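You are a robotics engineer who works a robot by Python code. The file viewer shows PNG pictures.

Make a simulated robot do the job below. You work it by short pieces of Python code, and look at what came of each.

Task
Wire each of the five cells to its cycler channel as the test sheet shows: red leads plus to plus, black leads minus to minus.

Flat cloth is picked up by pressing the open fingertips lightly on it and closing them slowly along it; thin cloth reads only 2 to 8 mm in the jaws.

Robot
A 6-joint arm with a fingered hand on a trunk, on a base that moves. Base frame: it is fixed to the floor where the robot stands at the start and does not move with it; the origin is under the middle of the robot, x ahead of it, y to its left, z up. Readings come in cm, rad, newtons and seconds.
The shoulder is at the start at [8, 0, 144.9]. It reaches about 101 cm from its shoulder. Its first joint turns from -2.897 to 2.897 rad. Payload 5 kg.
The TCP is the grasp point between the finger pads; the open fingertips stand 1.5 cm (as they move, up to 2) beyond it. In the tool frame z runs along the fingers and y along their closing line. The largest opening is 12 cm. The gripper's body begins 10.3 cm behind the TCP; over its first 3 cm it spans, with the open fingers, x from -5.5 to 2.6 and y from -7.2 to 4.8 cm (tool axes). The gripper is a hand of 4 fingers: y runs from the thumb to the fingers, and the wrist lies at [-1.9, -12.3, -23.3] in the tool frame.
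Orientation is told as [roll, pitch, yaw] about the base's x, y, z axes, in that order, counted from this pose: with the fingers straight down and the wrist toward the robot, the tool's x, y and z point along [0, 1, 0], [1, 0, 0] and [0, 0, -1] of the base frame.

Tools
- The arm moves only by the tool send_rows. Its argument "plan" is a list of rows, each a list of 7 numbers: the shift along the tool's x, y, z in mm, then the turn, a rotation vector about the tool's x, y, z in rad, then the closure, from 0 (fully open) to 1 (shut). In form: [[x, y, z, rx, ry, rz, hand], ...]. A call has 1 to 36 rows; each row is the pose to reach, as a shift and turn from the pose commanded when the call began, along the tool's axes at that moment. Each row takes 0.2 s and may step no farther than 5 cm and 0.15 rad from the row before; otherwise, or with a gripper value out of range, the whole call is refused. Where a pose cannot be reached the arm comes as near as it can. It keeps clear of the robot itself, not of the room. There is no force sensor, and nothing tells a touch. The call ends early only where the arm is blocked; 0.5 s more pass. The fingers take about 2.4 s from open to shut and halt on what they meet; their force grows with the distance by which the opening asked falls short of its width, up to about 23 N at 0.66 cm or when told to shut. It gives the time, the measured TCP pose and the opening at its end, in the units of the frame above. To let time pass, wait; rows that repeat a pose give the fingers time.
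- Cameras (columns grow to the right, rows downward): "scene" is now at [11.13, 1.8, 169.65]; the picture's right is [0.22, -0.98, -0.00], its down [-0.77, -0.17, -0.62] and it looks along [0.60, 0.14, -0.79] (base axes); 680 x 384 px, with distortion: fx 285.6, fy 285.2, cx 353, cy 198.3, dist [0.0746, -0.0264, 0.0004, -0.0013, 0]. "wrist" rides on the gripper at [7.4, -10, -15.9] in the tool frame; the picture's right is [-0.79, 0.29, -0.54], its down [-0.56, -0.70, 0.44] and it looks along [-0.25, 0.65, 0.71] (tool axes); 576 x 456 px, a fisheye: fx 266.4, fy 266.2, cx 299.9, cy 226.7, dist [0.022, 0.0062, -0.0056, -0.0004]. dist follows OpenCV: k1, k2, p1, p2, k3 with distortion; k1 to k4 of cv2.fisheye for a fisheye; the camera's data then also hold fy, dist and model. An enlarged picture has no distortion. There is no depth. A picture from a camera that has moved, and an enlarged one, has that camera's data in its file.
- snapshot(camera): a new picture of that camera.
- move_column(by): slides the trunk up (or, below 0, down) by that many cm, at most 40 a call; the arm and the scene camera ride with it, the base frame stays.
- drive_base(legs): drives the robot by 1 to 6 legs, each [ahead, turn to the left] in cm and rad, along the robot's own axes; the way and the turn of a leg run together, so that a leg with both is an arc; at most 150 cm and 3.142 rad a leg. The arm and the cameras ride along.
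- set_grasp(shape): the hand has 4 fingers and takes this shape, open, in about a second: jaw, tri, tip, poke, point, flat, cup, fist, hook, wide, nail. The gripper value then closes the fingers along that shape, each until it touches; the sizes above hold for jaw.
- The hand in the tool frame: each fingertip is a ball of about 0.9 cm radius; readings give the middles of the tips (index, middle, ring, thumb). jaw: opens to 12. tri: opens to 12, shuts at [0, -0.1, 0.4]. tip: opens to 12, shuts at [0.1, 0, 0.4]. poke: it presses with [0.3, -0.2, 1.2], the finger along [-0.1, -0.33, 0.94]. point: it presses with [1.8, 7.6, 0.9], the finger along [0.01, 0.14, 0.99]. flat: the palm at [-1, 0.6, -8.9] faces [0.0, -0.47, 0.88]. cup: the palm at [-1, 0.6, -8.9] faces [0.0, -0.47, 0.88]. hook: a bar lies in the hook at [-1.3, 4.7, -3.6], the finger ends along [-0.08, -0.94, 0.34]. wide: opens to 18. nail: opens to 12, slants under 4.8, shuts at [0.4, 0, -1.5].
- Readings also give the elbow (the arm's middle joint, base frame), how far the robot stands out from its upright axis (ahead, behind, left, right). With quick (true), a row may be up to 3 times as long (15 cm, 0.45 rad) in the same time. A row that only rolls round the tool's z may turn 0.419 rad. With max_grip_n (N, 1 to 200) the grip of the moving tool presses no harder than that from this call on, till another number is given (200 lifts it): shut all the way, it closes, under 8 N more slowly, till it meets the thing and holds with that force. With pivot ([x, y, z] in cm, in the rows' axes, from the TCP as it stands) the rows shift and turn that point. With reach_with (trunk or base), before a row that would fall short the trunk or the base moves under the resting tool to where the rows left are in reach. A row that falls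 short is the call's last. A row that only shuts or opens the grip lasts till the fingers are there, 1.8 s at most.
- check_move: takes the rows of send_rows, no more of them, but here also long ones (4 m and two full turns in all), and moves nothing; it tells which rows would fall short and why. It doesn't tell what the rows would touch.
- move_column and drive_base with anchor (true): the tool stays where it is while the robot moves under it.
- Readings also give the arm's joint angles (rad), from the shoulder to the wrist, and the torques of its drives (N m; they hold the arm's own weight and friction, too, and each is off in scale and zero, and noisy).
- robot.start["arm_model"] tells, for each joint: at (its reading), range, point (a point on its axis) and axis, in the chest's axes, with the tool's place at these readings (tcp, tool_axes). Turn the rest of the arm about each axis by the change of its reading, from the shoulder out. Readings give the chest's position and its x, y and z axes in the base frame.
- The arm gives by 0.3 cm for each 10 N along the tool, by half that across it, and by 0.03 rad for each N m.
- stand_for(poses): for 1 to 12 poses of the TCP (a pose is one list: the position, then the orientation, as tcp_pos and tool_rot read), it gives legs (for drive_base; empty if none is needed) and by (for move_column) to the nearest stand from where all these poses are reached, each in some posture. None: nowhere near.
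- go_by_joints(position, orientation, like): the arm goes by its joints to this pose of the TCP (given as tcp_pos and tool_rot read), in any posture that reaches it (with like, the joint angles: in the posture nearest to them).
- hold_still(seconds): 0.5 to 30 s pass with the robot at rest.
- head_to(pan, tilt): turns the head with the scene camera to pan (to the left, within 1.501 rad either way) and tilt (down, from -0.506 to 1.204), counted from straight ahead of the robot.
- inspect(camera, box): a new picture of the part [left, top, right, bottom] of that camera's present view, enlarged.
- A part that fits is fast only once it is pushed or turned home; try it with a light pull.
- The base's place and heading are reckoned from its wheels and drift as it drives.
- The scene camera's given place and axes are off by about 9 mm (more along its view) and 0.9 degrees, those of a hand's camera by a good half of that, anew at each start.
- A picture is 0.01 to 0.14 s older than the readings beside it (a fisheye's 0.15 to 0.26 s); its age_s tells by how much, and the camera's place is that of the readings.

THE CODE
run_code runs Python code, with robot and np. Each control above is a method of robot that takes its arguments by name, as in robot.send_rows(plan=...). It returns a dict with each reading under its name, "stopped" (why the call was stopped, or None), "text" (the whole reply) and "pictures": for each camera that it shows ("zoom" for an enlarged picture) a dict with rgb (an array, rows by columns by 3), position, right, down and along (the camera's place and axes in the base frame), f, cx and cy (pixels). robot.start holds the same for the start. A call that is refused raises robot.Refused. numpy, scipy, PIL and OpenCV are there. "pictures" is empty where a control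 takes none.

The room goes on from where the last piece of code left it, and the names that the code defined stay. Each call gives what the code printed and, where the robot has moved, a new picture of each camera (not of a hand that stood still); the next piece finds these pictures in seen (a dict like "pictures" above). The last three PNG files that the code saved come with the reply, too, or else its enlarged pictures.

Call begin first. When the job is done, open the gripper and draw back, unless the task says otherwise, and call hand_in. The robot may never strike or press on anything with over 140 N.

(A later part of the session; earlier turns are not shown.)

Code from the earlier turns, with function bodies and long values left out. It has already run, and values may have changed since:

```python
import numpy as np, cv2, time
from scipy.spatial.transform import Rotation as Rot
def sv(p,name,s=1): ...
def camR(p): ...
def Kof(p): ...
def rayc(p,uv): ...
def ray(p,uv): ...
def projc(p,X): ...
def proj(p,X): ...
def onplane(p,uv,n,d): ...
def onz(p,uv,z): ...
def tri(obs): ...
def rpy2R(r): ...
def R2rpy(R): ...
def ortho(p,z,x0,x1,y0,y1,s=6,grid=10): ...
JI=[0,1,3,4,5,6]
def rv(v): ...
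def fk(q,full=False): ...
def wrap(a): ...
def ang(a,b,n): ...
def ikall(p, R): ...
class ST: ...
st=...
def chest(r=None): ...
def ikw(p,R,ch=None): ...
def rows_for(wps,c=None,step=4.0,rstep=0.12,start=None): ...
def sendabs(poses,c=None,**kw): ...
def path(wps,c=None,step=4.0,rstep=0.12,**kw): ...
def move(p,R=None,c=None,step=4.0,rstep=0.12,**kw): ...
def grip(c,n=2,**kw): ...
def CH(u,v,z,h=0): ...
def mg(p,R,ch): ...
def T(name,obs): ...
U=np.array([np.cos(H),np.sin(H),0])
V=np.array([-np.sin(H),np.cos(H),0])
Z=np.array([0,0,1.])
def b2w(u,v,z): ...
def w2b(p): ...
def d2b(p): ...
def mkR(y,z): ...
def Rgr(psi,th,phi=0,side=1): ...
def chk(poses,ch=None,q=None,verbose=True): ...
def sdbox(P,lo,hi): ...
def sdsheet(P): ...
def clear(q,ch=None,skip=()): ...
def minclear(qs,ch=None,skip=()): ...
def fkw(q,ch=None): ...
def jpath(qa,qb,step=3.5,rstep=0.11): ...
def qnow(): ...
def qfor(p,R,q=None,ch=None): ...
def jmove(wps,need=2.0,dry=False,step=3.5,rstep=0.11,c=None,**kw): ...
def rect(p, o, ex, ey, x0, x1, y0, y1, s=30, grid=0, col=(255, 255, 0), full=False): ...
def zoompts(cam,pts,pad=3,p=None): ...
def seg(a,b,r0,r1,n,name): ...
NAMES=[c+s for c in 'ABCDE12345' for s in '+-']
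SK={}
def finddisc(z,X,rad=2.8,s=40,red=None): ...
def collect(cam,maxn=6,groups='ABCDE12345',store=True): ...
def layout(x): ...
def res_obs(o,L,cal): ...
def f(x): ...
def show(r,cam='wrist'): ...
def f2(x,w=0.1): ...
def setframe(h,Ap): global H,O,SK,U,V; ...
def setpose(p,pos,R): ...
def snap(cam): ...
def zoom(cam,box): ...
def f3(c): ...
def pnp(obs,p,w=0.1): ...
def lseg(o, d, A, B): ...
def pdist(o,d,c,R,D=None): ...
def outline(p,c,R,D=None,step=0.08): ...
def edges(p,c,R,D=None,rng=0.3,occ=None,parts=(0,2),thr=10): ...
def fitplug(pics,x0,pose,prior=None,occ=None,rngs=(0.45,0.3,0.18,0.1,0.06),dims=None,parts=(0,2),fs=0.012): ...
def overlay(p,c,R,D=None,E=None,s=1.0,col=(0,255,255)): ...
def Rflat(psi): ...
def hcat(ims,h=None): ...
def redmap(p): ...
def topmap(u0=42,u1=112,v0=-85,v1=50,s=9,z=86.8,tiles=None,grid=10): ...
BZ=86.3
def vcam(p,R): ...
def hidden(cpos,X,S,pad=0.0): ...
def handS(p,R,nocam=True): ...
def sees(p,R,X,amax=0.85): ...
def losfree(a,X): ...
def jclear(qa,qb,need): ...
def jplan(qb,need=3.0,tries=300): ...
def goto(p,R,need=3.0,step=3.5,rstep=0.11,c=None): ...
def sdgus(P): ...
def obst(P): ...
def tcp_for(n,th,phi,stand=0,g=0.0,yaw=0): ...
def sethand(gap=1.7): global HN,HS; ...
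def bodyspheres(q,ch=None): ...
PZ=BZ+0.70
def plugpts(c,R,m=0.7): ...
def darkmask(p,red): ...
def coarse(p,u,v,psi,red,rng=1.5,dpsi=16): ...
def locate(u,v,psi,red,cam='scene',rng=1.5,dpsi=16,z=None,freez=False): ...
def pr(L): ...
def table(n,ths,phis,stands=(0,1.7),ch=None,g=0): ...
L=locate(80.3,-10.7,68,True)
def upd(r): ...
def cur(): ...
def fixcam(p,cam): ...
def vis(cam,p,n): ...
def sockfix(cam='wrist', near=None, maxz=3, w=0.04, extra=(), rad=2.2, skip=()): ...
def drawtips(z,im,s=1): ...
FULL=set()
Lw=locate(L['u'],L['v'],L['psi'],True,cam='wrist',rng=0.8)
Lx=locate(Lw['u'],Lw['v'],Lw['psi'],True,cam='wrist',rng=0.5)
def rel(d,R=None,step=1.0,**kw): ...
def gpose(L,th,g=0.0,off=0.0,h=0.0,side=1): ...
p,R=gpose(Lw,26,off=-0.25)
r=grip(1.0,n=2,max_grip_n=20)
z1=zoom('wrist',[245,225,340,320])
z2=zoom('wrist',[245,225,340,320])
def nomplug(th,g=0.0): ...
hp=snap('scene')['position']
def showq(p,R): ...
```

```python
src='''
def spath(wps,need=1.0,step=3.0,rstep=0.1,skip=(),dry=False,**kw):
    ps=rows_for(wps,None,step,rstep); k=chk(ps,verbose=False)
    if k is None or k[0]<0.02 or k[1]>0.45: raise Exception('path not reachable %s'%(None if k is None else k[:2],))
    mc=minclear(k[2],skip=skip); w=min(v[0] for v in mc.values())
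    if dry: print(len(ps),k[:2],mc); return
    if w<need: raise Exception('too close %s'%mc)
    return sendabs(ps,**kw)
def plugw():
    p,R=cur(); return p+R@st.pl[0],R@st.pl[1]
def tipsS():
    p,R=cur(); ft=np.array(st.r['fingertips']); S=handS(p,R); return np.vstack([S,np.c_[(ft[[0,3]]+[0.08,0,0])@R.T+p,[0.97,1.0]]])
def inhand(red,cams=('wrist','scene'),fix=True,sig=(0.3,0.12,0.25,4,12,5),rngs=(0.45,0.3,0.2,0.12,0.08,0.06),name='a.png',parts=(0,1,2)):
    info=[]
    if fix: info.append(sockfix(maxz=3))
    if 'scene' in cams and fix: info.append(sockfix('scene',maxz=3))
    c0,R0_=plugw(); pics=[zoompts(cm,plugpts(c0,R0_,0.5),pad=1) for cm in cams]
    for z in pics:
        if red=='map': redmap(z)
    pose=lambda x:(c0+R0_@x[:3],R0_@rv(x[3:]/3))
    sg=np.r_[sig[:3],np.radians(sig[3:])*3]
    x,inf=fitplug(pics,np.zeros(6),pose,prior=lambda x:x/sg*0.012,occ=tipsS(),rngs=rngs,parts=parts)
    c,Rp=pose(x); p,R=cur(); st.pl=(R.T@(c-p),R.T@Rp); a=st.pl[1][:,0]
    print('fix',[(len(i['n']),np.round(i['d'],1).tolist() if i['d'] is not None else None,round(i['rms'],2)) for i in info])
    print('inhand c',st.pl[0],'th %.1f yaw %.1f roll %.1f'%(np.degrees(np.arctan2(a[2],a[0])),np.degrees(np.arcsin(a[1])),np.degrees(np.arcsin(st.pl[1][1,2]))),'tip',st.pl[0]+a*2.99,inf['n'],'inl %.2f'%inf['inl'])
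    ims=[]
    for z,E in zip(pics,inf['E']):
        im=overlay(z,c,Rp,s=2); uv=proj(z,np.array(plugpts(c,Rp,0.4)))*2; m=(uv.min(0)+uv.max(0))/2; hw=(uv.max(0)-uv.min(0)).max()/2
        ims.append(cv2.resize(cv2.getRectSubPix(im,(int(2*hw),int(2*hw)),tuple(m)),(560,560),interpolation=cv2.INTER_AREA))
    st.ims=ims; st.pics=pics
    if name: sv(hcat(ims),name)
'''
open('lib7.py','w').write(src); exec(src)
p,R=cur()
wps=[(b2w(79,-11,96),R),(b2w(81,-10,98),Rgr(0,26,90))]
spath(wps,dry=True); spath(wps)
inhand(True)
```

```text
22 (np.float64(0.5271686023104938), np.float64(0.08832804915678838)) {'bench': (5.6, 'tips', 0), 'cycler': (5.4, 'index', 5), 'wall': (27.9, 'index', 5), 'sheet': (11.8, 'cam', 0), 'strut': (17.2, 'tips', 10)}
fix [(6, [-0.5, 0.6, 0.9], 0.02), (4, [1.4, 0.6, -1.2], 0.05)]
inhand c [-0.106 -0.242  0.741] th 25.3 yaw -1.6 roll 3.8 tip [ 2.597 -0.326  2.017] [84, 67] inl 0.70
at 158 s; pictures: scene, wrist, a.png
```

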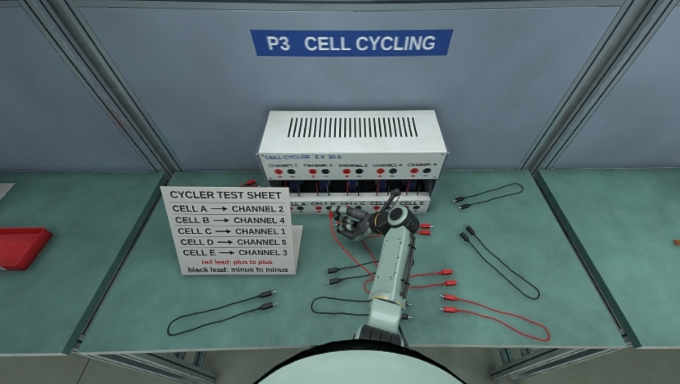

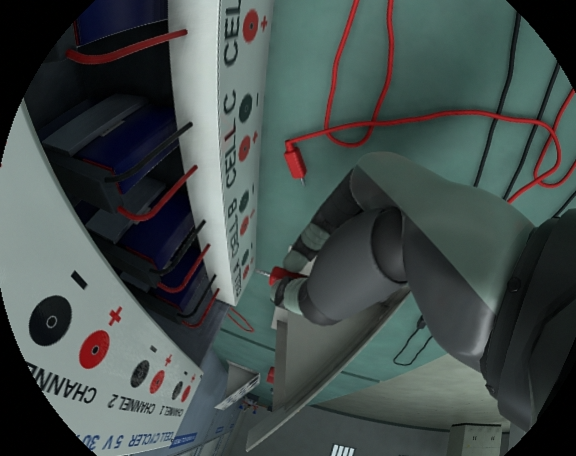

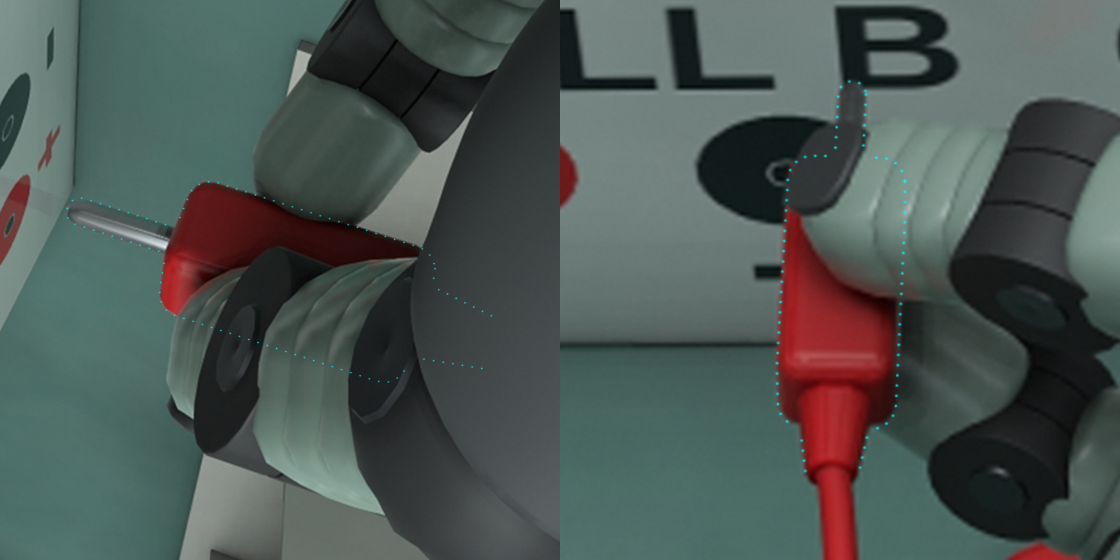

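```python
sv(topmap(42,95,-60,15,14),'a.png'); sv(zoom('wrist',[260,110,340,200]),'b.png')
```

```text
at 158 s; pictures: a.png, b.png
```

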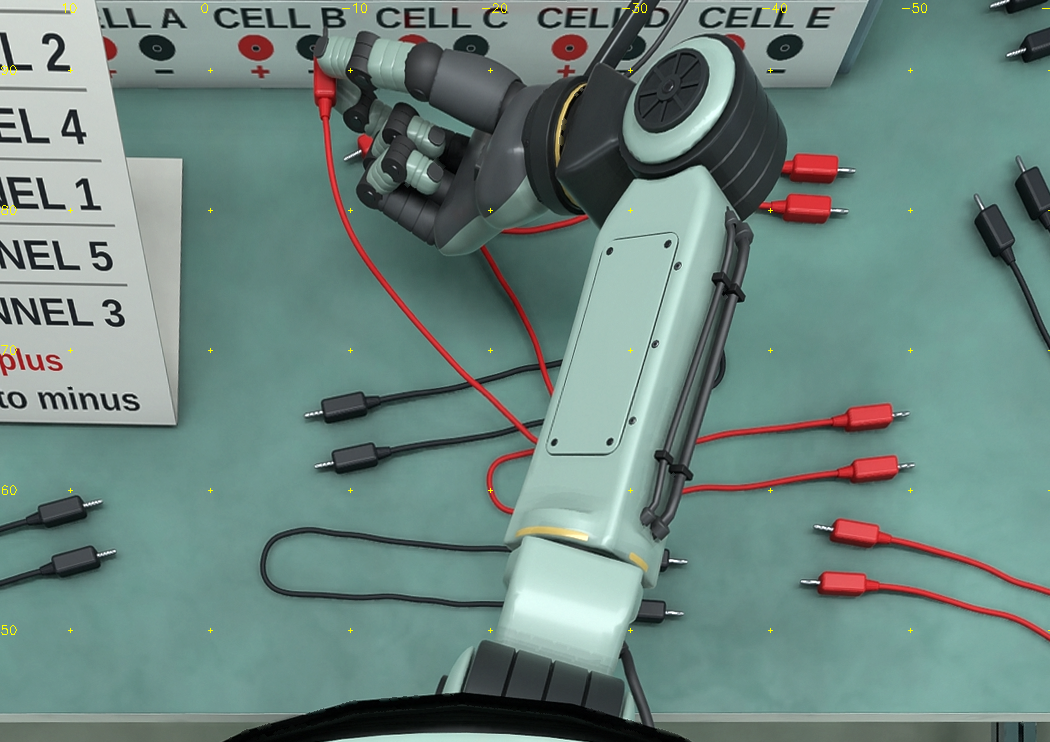

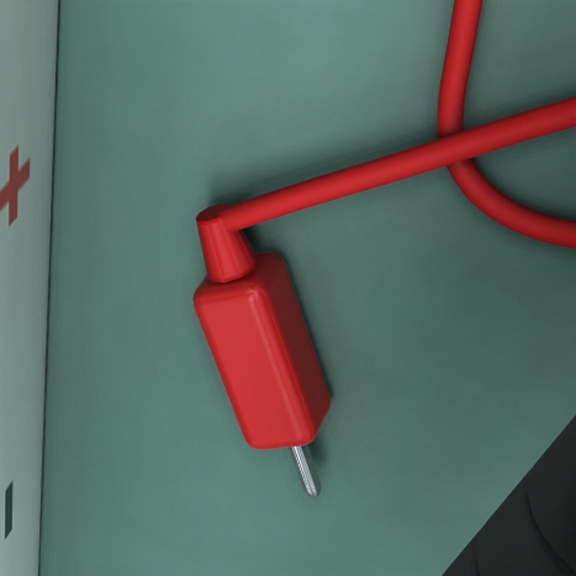

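```python
src='''
def insR(phi,yaw=0,pitch=0):
    a=st.pl[1][:,0]; y=np.array([0,1.,0]); y=y-a*(a@y); y/=np.linalg.norm(y); A=np.c_[a,y,np.cross(a,y)]
    aw=rv(Z*np.radians(yaw))@rv(-V*np.radians(pitch))@U; yw=rv(U*np.radians(phi))@(-V); yw=yw-aw*(aw@yw); yw/=np.linalg.norm(yw)
    return np.c_[aw,yw,np.cross(aw,yw)]@A.T
def tipT(): return st.pl[0]+st.pl[1][:,0]*2.99
def inspose(n,phi,stand,dv=0,dz=0,yaw=0,pitch=0):
    R=insR(phi,yaw,pitch); return SK[n]-U*stand+V*dv+Z*dz-R@tipT(),R
def tiperr(n):
    p,R=cur(); a=d2b(R@st.pl[1][:,0]); return d2b(p+R@tipT()-SK[n])*10,np.degrees(a[1:])
def align(n,phi,stand=0.35,tol=0.3,it=4,maxz=2,**kw):
    for k in range(it+1):
        s=sockfix(maxz=maxz); e,a=tiperr(n); print('  tip err mm',np.round(e,2),'ang',np.round(a,1),s['n'],'rms %.2f'%s['rms'])
        if k==it or (np.hypot(e[1],e[2])<tol and abs(e[0]+stand*10)<1.0 and np.abs(a-[kw.get('yaw',0),kw.get('pitch',0)]).max()<0.8): break
        p,R=inspose(n,phi,stand,**kw)
        if Rot.from_matrix(R.T@cur()[1]).magnitude()<0.012: R=cur()[1]; p=SK[n]-U*stand-R@tipT()
        move(p,R,step=1.0)
    return e
def sview(n,cams=('wrist','scene'),name='a.png',ov=True,size=560):
    c,Rp=plugw(); ims=[]
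    for cm in cams:
        pts=plugpts(c,Rp,0.2)+[SK[n]+V*a+Z*b for a in(-1.3,1.3) for b in(-1.3,1.3)]; z=zoompts(cm,pts,pad=1)
        im=overlay(z,c,Rp,s=2) if ov else cv2.resize(z['rgb'],None,fx=2,fy=2,interpolation=cv2.INTER_CUBIC)
        uv=proj(z,np.array(pts))*2; m=(uv.min(0)+uv.max(0))/2; hw=(uv.max(0)-uv.min(0)).max()/2
        ims.append(cv2.resize(cv2.getRectSubPix(im,(int(2*hw),int(2*hw)),tuple(m)),(size,size),interpolation=cv2.INTER_AREA))
    if name: sv(hcat(ims),name)
    return ims
'''
open('lib8.py','w').write(src); exec(src)
for phi in (57,60,63,66):
    for stand in (0.5,-1.4):
        q,m=qfor(*inspose('A+',phi,stand)); print(phi,stand,round(m,2),clear(q))
wps=[inspose('B+',62,1.5,dv=-3,dz=2),inspose('A-',62,0.7,dz=0.3)]
spath(wps,dry=True)
```

```text
57 0.5 0.77 {'bench': (1.0, 'ring'), 'cycler': (2.5, 'cam'), 'wall': (25.0, 'cam'), 'sheet': (0.1, 'flange'), 'strut': (3.0, 'tips')}
57 -1.4 0.81 {'bench': (1.0, 'ring'), 'cycler': (0.6, 'cam'), 'wall': (23.1, 'cam'), 'sheet': (0.6, 'wrist'), 'strut': (3.5, 'ring')}
60 0.5 0.8 {'bench': (0.7, 'ring'), 'cycler': (2.5, 'cam'), 'wall': (25.0, 'cam'), 'sheet': (0.8, 'flange'), 'strut': (3.0, 'tips')}
60 -1.4 0.83 {'bench': (0.7, 'ring'), 'cycler': (0.6, 'cam'), 'wall': (23.1, 'cam'), 'sheet': (1.3, 'wrist'), 'strut': (3.6, 'ring')}
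63 0.5 0.82 {'bench': (0.5, 'ring'), 'cycler': (2.5, 'cam'), 'wall': (25.0, 'cam'), 'sheet': (1.5, 'flange'), 'strut': (3.0, 'tips')}
63 -1.4 0.85 {'bench': (0.5, 'ring'), 'cycler': (0.6, 'cam'), 'wall': (23.1, 'cam'), 'sheet': (2.1, 'wrist'), 'strut': (3.6, 'ring')}
66 0.5 0.84 {'bench': (0.2, 'ring'), 'cycler': (2.5, 'cam'), 'wall': (25.0, 'cam'), 'sheet': (2.1, 'palm'), 'strut': (3.0, 'tips')}
66 -1.4 0.87 {'bench': (0.2, 'ring'), 'cycler': (0.6, 'cam'), 'wall': (23.1, 'cam'), 'sheet': (3.0, 'wrist'), 'strut': (3.7, 'ring')}
9 (np.float64(0.5621777511291399), np.float64(0.10719890891404305)) {'bench': (1.2, 'ring', 8), 'cycler': (2.7, 'cam', 8), 'wall': (25.2, 'cam', 8), 'sheet': (4.7, 'palm', 8), 'strut': (5.6, 'tips', 8)}
at 158 s; pictures: none, as the robot has not moved
```

```python
spath(wps,step=2); print(sockfix(maxz=2), tiperr('A-'), st.r['joint torques'])
spath([inspose('A+',62,0.5)],need=0.2,step=1.0); print(st.r['joint torques'])
align('A+',62,0.35)
sview('A+')
```

```text
{'n': ['A-', 'A+', 'B-'], 'd': array([0.04 , 0.433, 0.423]), 'rms': 0.005752635165082849, 'rot': array([-0.025, -0.026,  0.042])} (array([-6.14 , -0.312,  4.214]), array([-0.411, -0.316])) [1.11, 17.1, -4.45, 10.0, 0.7, 0.45, 0.05]
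[1.16, 18.2, -4.73, 10.16, 0.5, 0.54, 0.03]
  tip err mm [-5.88 -1.59 -0.41] ang [ 0.1 -0.4] ['A-', 'B+', 'B-'] rms 0.03
  tip err mm [-4.89 -0.4  -0.12] ang [ 0.1 -0.4] ['A-', 'B+', 'B-'] rms 0.04
  tip err mm [-2.12  1.28 -0.34] ang [ 0.2 -0.4] ['B+', 'B-'] rms 0.00
  tip err mm [-2.78  0.39 -0.08] ang [ 0.1 -0.3] ['A-', 'B+', 'B-'] rms 0.03
  tip err mm [-3.44 -0.11  0.71] ang [ 0.1 -0.3] ['A-', 'B+', 'B-'] rms 0.02
at 164 s; pictures: scene, wrist, a.png
```

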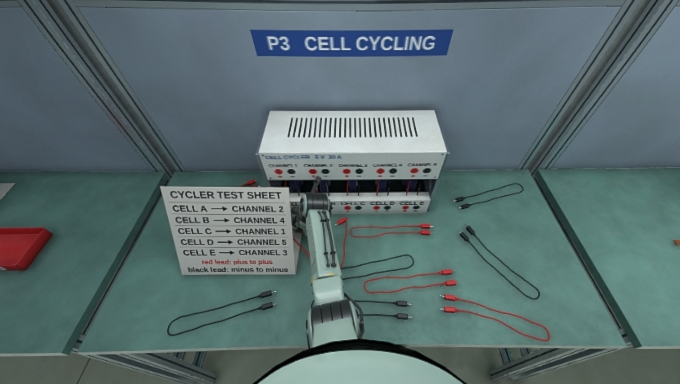

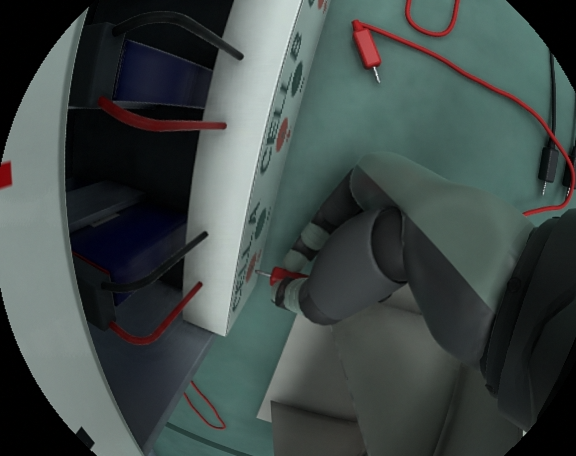

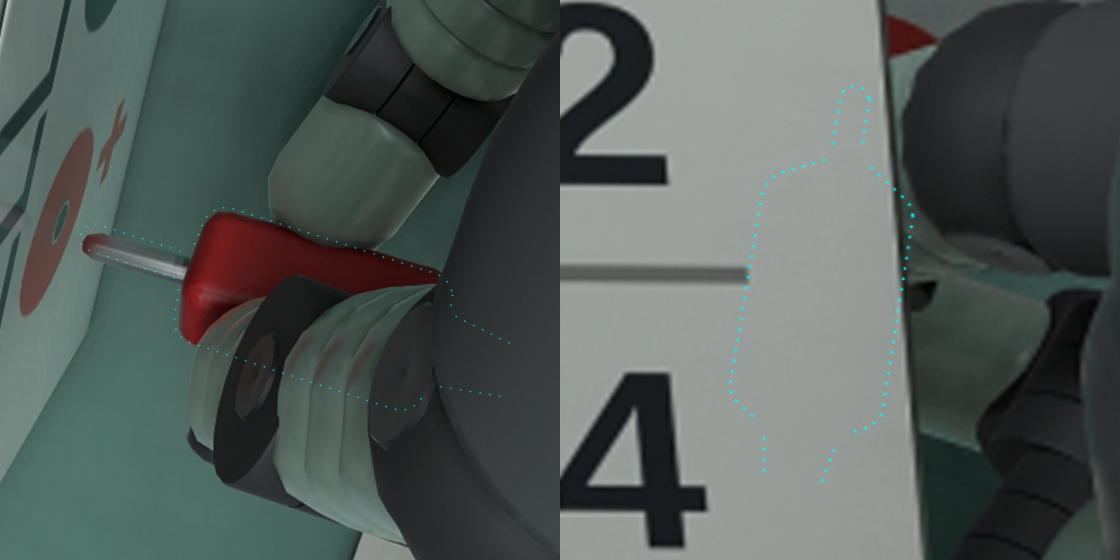

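```python
def refit(name=None): inhand(True,cams=('wrist',),fix=False,sig=(0.06,0.05,0.05,1.0,2,1.0),rngs=(0.25,0.14,0.1,0.06),name=name)
refit(); i0=st.ims[0]; print(st.r['fingertips'])
e=align('A+',62,0.25,tol=0.45,it=3)
def push(d,step=0.15):
    p,R=cur(); return move(p+U*d,R,step=step)
t0=np.array(st.r['joint torques'])
push(0.65); s=sockfix(maxz=2); print(s,tiperr('A+'),np.array(st.r['joint torques'])-t0); refit(); print(tiperr('A+'),st.r['fingertips'])
sv(hcat([i0]+sview('A+',('wrist',),None)),'a.png')
```

```text
fix []
inhand c [-0.147 -0.214  0.737] th 27.4 yaw -2.8 roll -1.0 tip [ 2.505 -0.361  2.109] [76] inl 0.73
[[0.16, 1.27, 0.46], [-1.13, -0.27, -6.97], [-3.36, -0.42, -7.78], [0.09, -1.38, 0.32]]
  tip err mm [-3.79  1.14  0.39] ang [ 2.5 -0.2] ['A-', 'B+', 'B-'] rms 0.01
  tip err mm [-3.73 -0.39 -0.11] ang [0.5 0.5] ['A-', 'B+', 'B-'] rms 0.03
  tip err mm [-2.5   0.33  0.03] ang [-0.5 -0.2] ['A-', 'B+', 'B-'] rms 0.02
{'n': ['A-', 'B+', 'B-'], 'd': array([-0.569, -0.78 ,  0.45 ]), 'rms': 0.023279579876307334, 'rot': array([0.113, 0.036, 0.035])} (array([ 3.321, -0.222, -0.034]), array([-0.454, -0.232])) [ 0.58  2.57  0.59 -1.4  -0.2   0.32  0.13]
fix []
inhand c [-0.151 -0.22   0.741] th 27.1 yaw -2.5 roll -1.4 tip [ 2.508 -0.352  2.103] [75] inl 0.78
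(array([ 3.311, -0.328, -0.086]), array([-0.811, -0.387])) [[0.16, 1.27, 0.46], [-1.13, -0.27, -6.97], [-3.36, -0.42, -7.78], [0.31, -1.43, 0.3]]
at 167 s; pictures: scene, wrist, a.png
```

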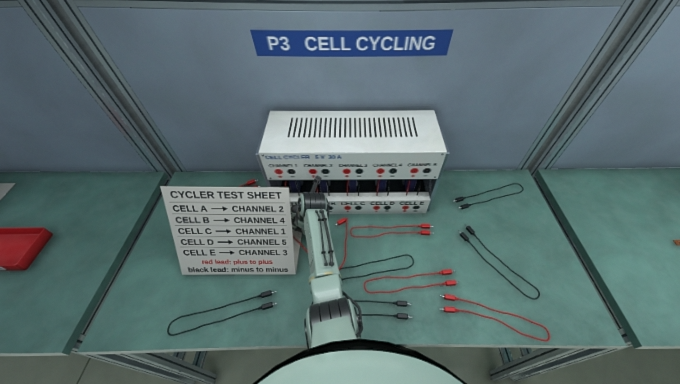

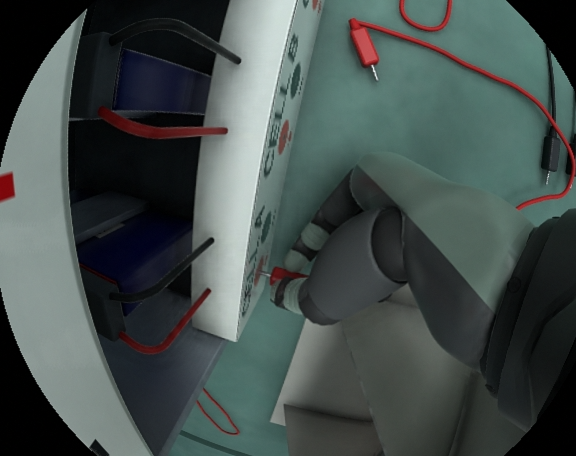

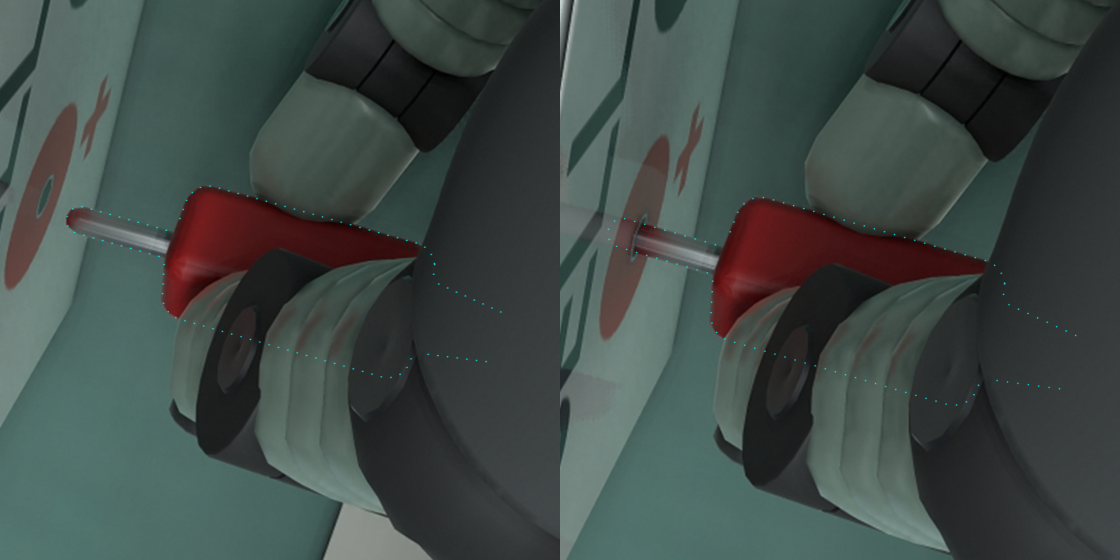

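```python
ims=[]
for d in (0.5,0.45):
    push(d); s=sockfix(maxz=2); refit(); print(s['n'],s['d'],tiperr('A+'),np.array(st.r['joint torques'])-t0); ims+=sview('A+',('wrist',),None)
sv(hcat(ims),'a.png')
```

```text
fix []
inhand c [-0.203 -0.177  0.715] th 29.1 yaw -2.4 roll -1.5 tip [ 2.406 -0.305  2.17 ] [72] inl 0.81
['A-', 'B+', 'B-'] [-1.29  -0.023 -0.338] (array([ 6.185,  0.245, -1.42 ]), array([ 0.967, -1.499])) [ 0.4   3.68  1.25 -0.19  0.03  0.7   0.18]
fix []
inhand c [-0.254 -0.152  0.666] th 26.9 yaw -6.4 roll -5.9 tip [ 2.395 -0.488  2.011] [66] inl 0.75
['B-'] [-1.015 -0.767 -0.123] (array([ 8.476, -0.936,  1.808]), array([0.566, 2.727])) [ 0.68  7.11  0.75  0.15 -0.08  1.92  0.27]
at 169 s; pictures: scene, wrist, a.png
```

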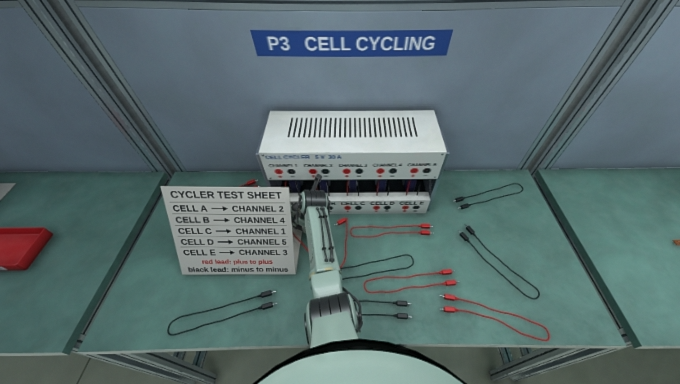

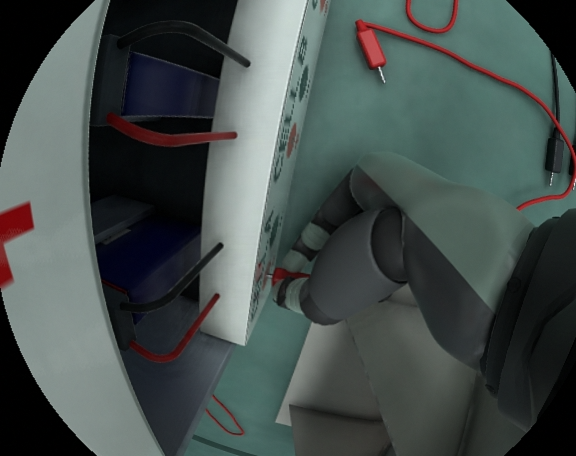

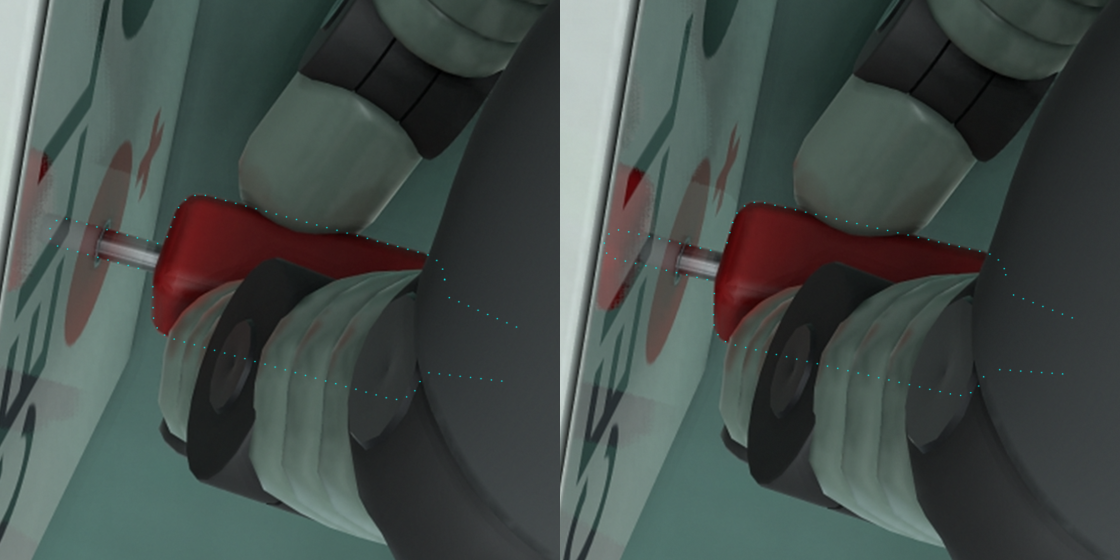

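```python
def force(t0):
    q=qnow(); c,C=chest(); p,R,pts,axs=fk(q,True); tip=p+R@st.pl[0]
    J=np.array([C@np.cross(a,(tip-o)/100) for a,o in zip(axs,pts)]); dt=(np.array(st.r['joint torques'])-t0)[JI]; w=1/np.array([0.6,1.0,0.8,0.15,0.15,0.1])
    return d2b(np.linalg.lstsq(J*w[:,None],dt*w,rcond=None)[0])
print(force(t0))
ims=[]
for d in (0.35,0.3):
    push(d); s=sockfix(maxz=2); refit(); print(s['n'],s['d'],tiperr('A+'),force(t0),st.r['fingertips'][0],st.r['fingertips'][3]); ims+=sview('A+',('wrist',),None)
sv(hcat(ims),'a.png')
```

```text
[ 9.616  2.416 -1.721]
fix []
inhand c [-0.3   -0.134  0.664] th 27.9 yaw -6.2 roll -6.1 tip [ 2.327 -0.455  2.056] [67] inl 0.74
['B-'] [-0.283 -0.331 -0.026] (array([ 9.524, -0.306,  1.436]), array([1.41 , 2.019])) [12.367  1.206 -0.698] [0.19, 1.26, 0.43] [0.01, -1.34, 0.29]
fix []
inhand c [-0.267 -0.131  0.668] th 27.5 yaw -6.1 roll -5.9 tip [ 2.371 -0.447  2.039] [54] inl 0.82
[] None (array([14.994,  0.683,  1.206]), array([0.999, 2.13 ])) [11.664  1.106 -1.14 ] [0.19, 1.26, 0.43] [0.01, -1.34, 0.29]
at 171 s; pictures: scene, wrist, a.png
```

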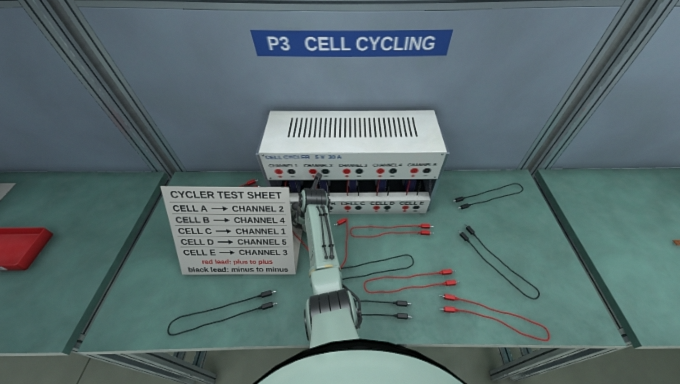

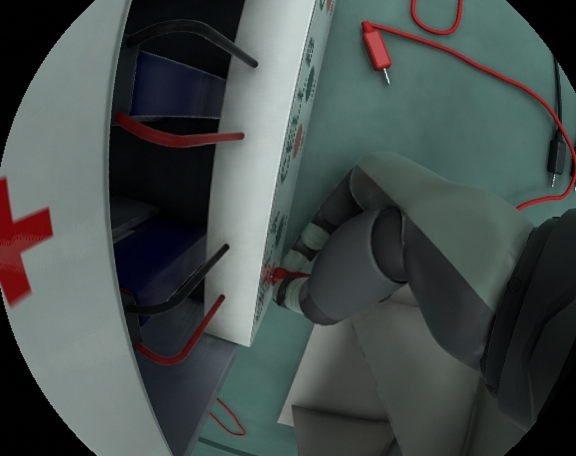

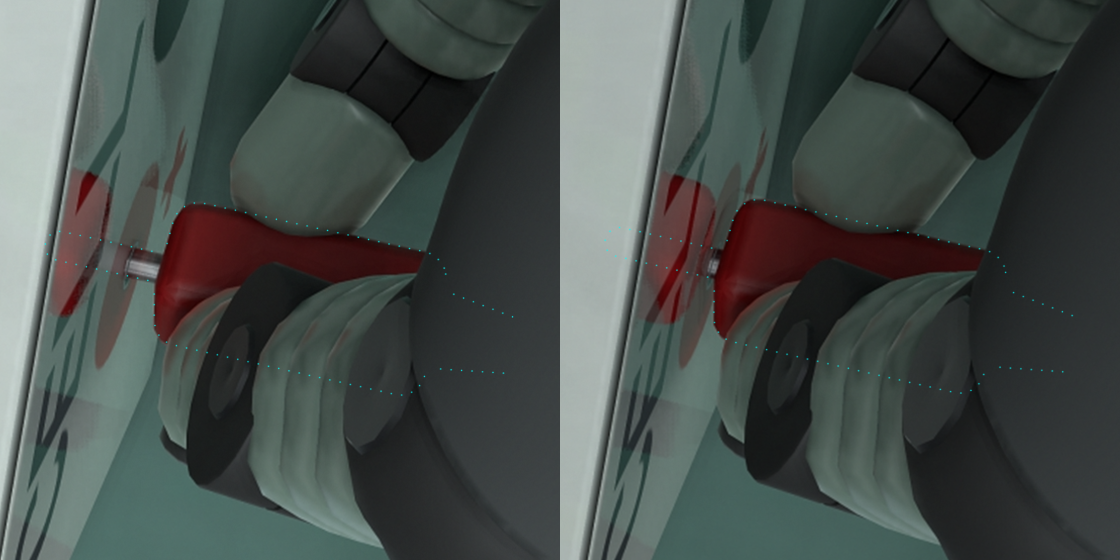

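```python
def close_view(n,hw=1.3,size=500):
    z=zoompts('wrist',[SK[n]+V*a+Z*b-U*c for a in(-hw,hw) for b in(-hw,hw) for c in(-0.8,1.2)],pad=1); return cv2.resize(z['rgb'],(size,size),interpolation=cv2.INTER_AREA)
ims=[close_view('A+')]
for d in (0.2,0.2):
    push(d); print(tiperr('A+'),force(t0)); ims.append(close_view('A+'))
sv(hcat(ims),'a.png')
```

```text
(array([15.628,  0.775,  0.143]), array([1.019, 2.112])) [15.69   2.033 -2.15 ]
(array([17.242,  1.543,  1.257]), array([1.083, 2.138])) [12.809  1.503 -1.275]
at 172 s; pictures: scene, wrist, a.png
```

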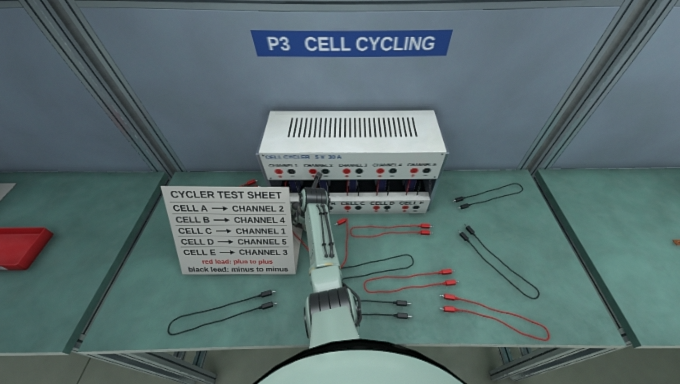

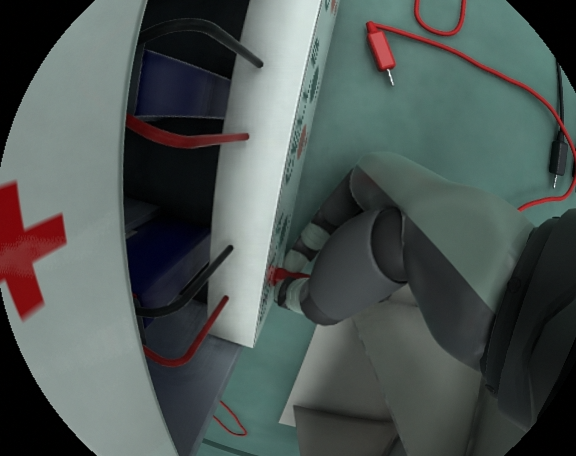

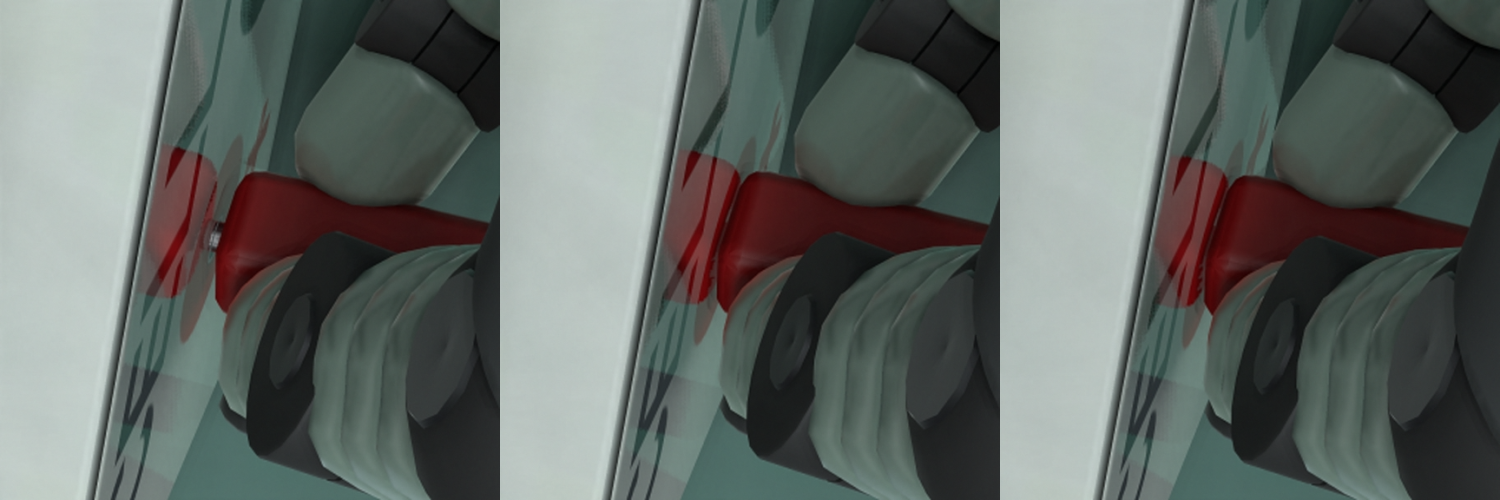

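```python
push(-0.7); print(force(t0)); push(-0.35); print(force(t0)); ims=[close_view('A+')]
grip(0.79,max_grip_n=200); print(st.r['finger_gap'],force(t0)); sethand(2.5); FULL.add('A+'); ims.append(close_view('A+'))
p,R=cur(); hv=np.cross(U,R[:,1]); hv*=np.sign(hv[2]); print(d2b(hv))
spath([(p+hv*2.5-U*0.5,R),(p+hv*2.5-U*2.5-V*7+Z*4,R)],need=0.1,step=1.0)
print(sockfix()); ims.append(close_view('A+',2.5))
sv(hcat(ims),'a.png')
```

```text
[ 3.343  2.288 -2.862]
[-2.321  3.423 -1.497]
2.58 [-1.465 -1.212  1.315]
[-0.    -0.886  0.46 ]
{'n': ['B+', 'B-', '2+', '2-', 'A-'], 'd': array([-0.446,  0.855,  0.052]), 'rms': 0.038035616499184875, 'rot': array([-0.025, -0.077, -0.082])}
at 179 s; pictures: scene, wrist, a.png
```

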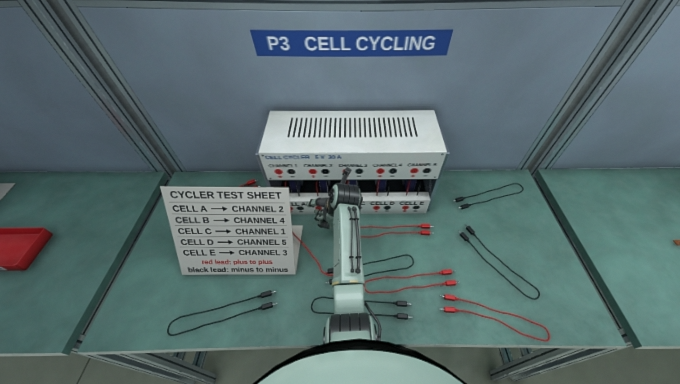

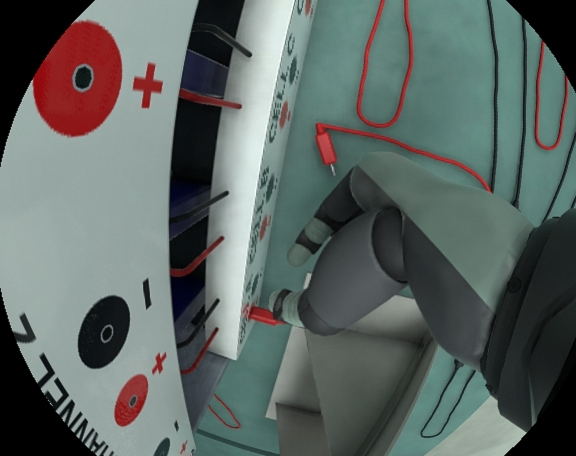

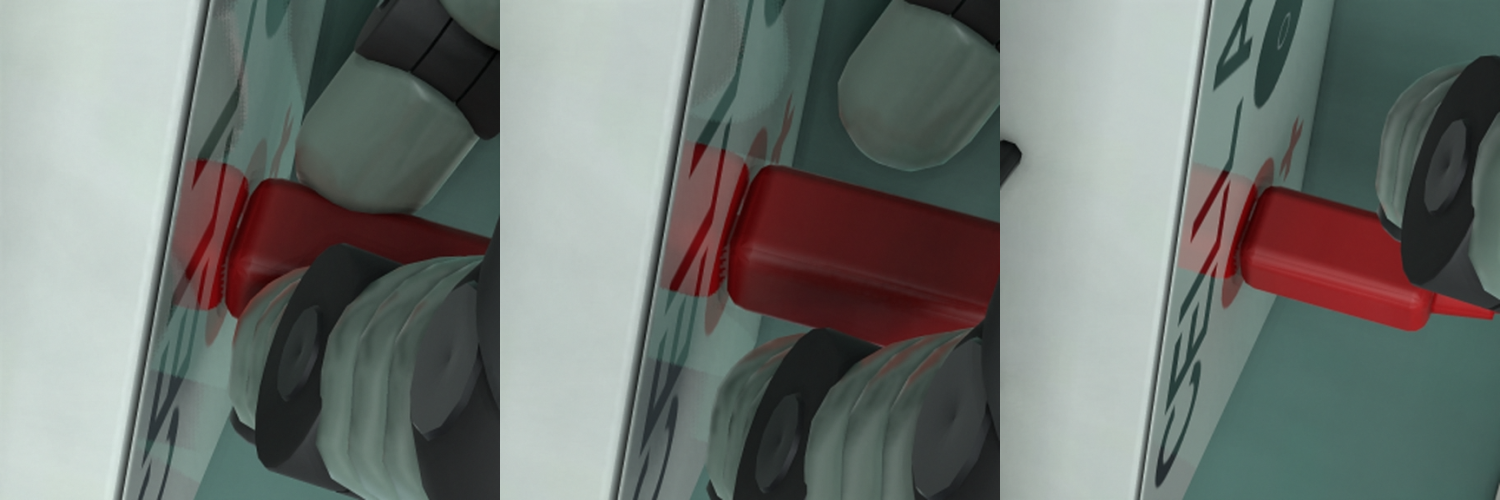

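```python
p,R=cur(); spath([(p-U*4-V*8+Z*8,R)],need=1)
PARK=(b2w(62,-72,112),Rgr(-10,45,20)); print(qfor(*PARK))
goto(*PARK,need=5)
sv(topmap(42,100,-75,40,10),'a.png')
```

```text
(array([ 1.079,  0.461,  0.   ,  1.681,  0.225, -1.431,  1.101]), np.float64(0.5766006261227405))
at 185 s; pictures: scene, wrist, a.png
```

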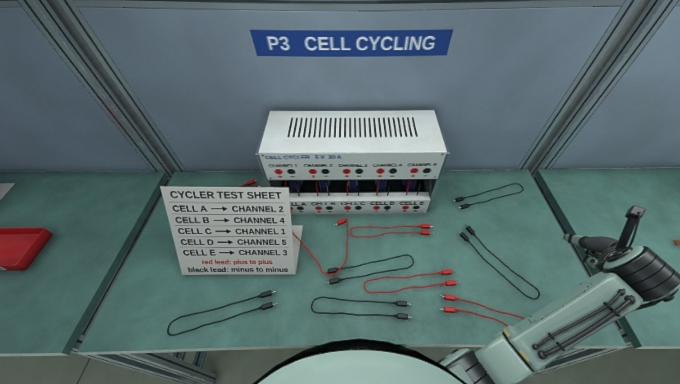

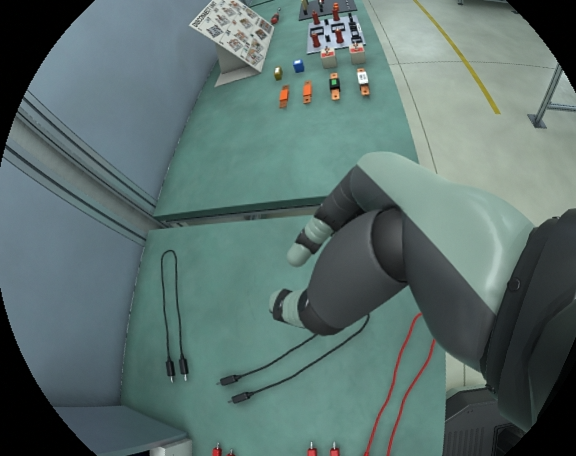

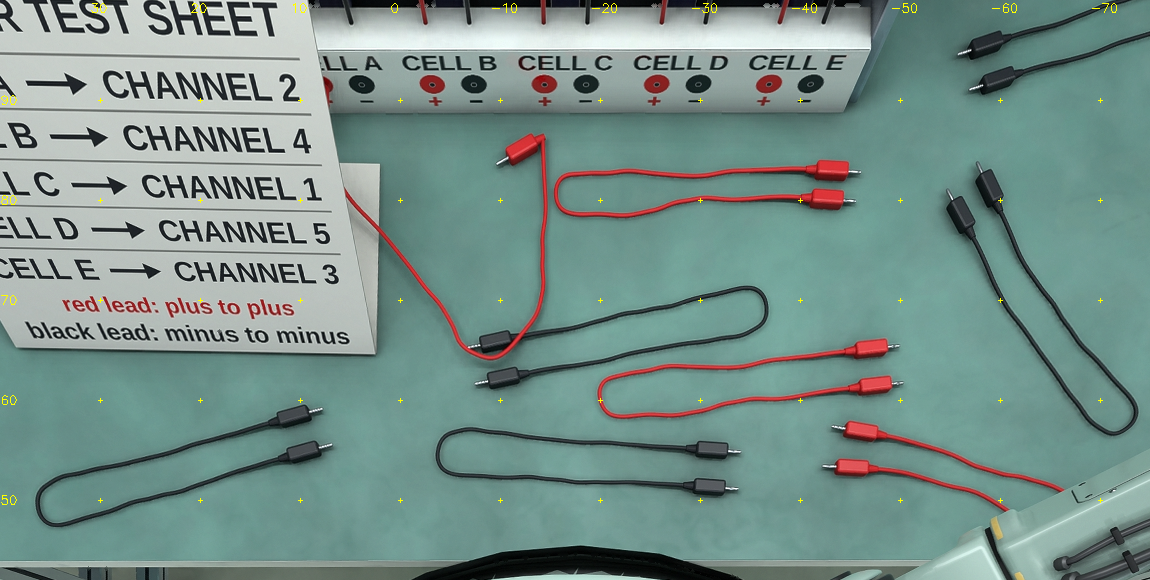

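```python
src='''
def pick(u,v,psi,red,th=28,off=0.0,g=0.15,side=1,op=0.79,scene=True,lift=3,hover=7,close=True,rng=1.5):
    if abs(st.c-op)>0.005: grip(op)
    sethand(12*(1-op))
    if scene: L=locate(u,v,psi,red,rng=rng); pr(L)
    else: L=dict(u=u,v=v,psi=psi,R=Rflat(psi))
    ims=[L['im']] if scene else []
    p,R=gpose(L,th,g,off,side=side); q,m=qfor(p,R); cl=clear(q,skip=('tips',)); print('margin %.2f'%m,cl)
    if m<0.04 or min(v[0] for v in cl.values())<0.3: raise Exception('bad pick pose')
    goto(p+Z*hover,R,need=3.5); spath([(p+Z*2.4,R)],step=1.6,need=0.5)
    sockfix(maxz=2)
    if side==1:
        L2=locate(L['u'],L['v'],L['psi'],red,cam='wrist',rng=0.8 if scene else 1.5,dpsi=8 if scene else 16); pr(L2)
        if sum(L2['n'])>35 and L2['inl']>0.6: L=L2
    move(*gpose(L,th,g,off,0.55,side),step=1.0); sockfix(maxz=2)
    if side==1:
        L2=locate(L['u'],L['v'],L['psi'],red,cam='wrist',rng=0.5,dpsi=4); pr(L2)
        if sum(L2['n'])>35 and L2['inl']>0.6: L=L2
    p,R=gpose(L,th,g,off,0.0,side); move(p,R,step=0.3); z=zoom('wrist',[240,220,345,325]); print('at bench, err mm',d2b(cur()[0]-p)*10)
    ims.append(overlay(z,b2w(L['u'],L['v'],PZ),L['R'])); st.L=L
    if close:
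        r=grip(1.0,max_grip_n=200); sethand(1.4); rel(Z*lift,step=0.8); print('gap',r['finger_gap'],st.r['finger_gap'],st.r['fingertips'][0],st.r['fingertips'][3])
        c,Rp=nomplug(th,g); st.pl=(c+np.array([-0.07,-0.2,0]),Rp)
        if side==-1: st.pl=(st.pl[0]*[-1,1,1],np.diag([-1,1,1])@Rp@np.diag([1,-1,1]))
        ims.append(zoom('wrist',[240,220,345,325])['rgb'])
    sv(hcat(ims,460),'a.png')
def enter(n,phi,tries=3):
    for k in range(tries):
        refit(); e=align(n,phi,0.25,tol=0.45,it=5); st.t0=np.array(st.r['joint torques']); tp=tipT().copy()
        push(0.62+(-e[0]/10-0.25)); sockfix(maxz=2); refit(); e,a=tiperr(n); F=force(st.t0); print('entered',e,a,'F',F,'shift',(tipT()-tp)*10)
        if e[0]>1.8: return True
        push(-0.65)
    return False
def seat(n,steps=(0.6,0.6,0.35,0.25)):
    ims=[]
    for d in steps:
        push(d); print('push',d,tiperr(n)[0],force(st.t0)); ims.append(close_view(n,size=400))
    return ims
def release(n,back=0.7,out=2.6):
    push(-back); print('unloaded',force(st.t0)); push(-0.3); print('pull',force(st.t0))
    grip(0.79); sethand(2.5); FULL.add(n); ims=[close_view(n,size=400)]
    p,R=cur(); hv=np.cross(U,R[:,1]); hv*=np.sign(hv@(-R[:,2]))
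    spath([(p+hv*out-U*0.5,R),(p+hv*out-U*2.0-V*5+Z*4,R)],need=0.1,step=1.0); sockfix(maxz=2); ims.append(close_view(n,2.5,400))
    return ims
'''
open('lib9.py','w').write(src); exec(src)
sethand(1.4); table('A-',(26,28,30,33),(45,50,55,60))
pick(62.2,-10.3,101,False,th=29,off=-0.25)
```

```text
A- (45, 50, 55, 60)
  26   0.7 she flan|  1.1 cyc cam |  1.1 cyc cam |  1.0 ben ring|
  28   0.4 she flan|  1.5 cyc inde|  1.3 ben ring|  0.9 ben ring|
  30   0.1 she flan|  1.4 she flan|  1.2 ben ring|  0.8 ben ring|
  33  -0.3 she flan|  0.9 she flan|  1.0 ben ring|  0.7 ben ring|
plug u 62.12 v -10.33 psi 102.0 dz 0.00 sc 0.98 [100] inl 0.67
margin 0.76 {'bench': (2.4, 'ring'), 'cycler': (20.8, 'ring'), 'wall': (43.3, 'ring'), 'sheet': (11.6, 'index'), 'strut': (18.5, 'index')}
plug u 62.16 v -10.33 psi 101.4 dz -0.00 sc 0.34 [48] inl 0.96
plug u 62.13 v -10.37 psi 101.1 dz -0.00 sc 0.48 [67] inl 0.69
at bench, err mm [-3.112  0.816  0.939]
gap 0.28 0.26 [0.12, 1.07, 0.51] [-0.09, -1.6, 0.42]
at 197 s; pictures: scene, wrist, a.png
```

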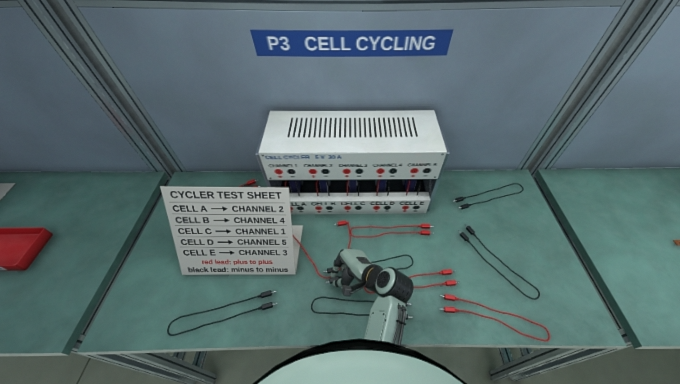

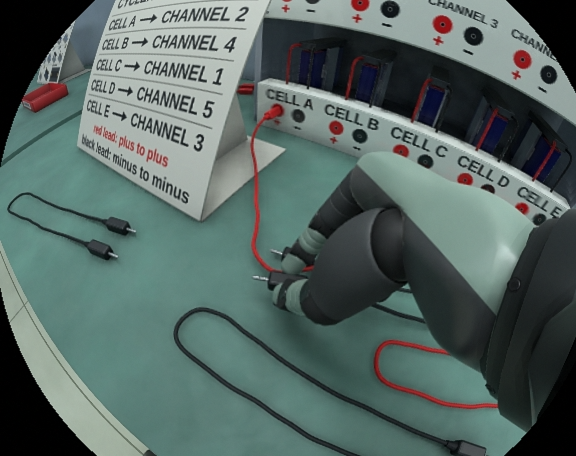

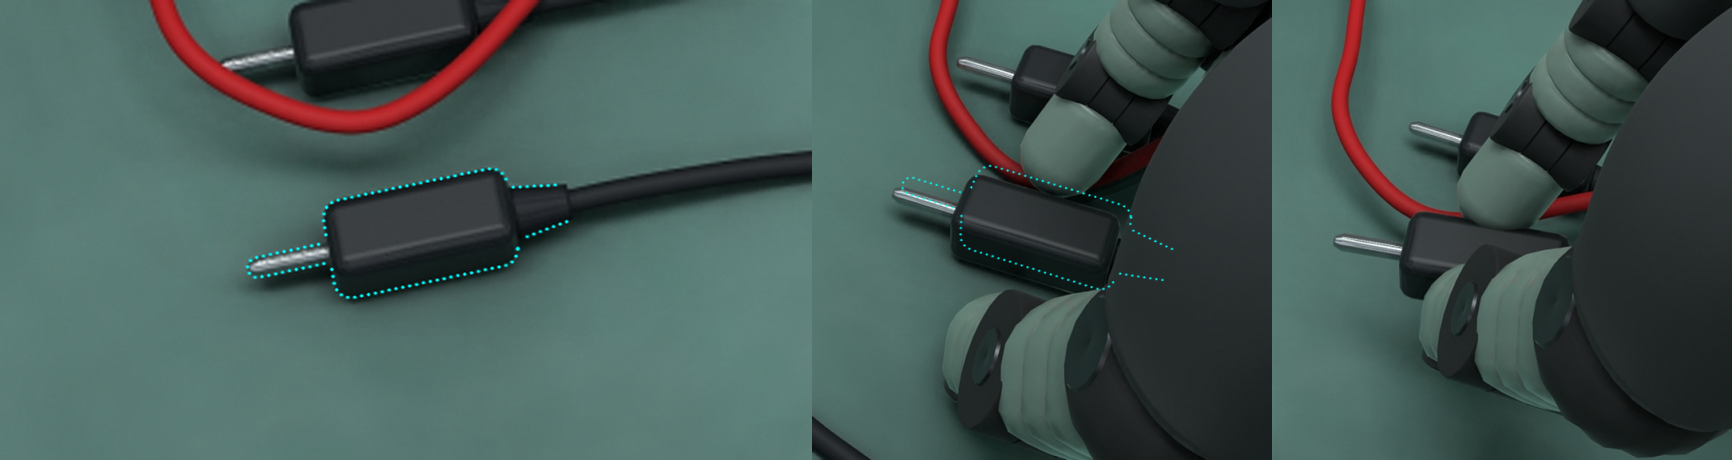

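```python
rel(Z*6,step=1.5); print(st.r['finger_gap'],st.r['fingertips'])
sv(hcat([zoom('wrist',[215,195,365,345]),zoom('scene',[280,215,420,320])],500),'a.png')
```

```text
0.26 [[0.12, 1.07, 0.51], [-1.06, -0.4, -7.0], [-3.25, -0.35, -7.75], [-0.09, -1.6, 0.42]]
at 199 s; pictures: scene, wrist, a.png
```

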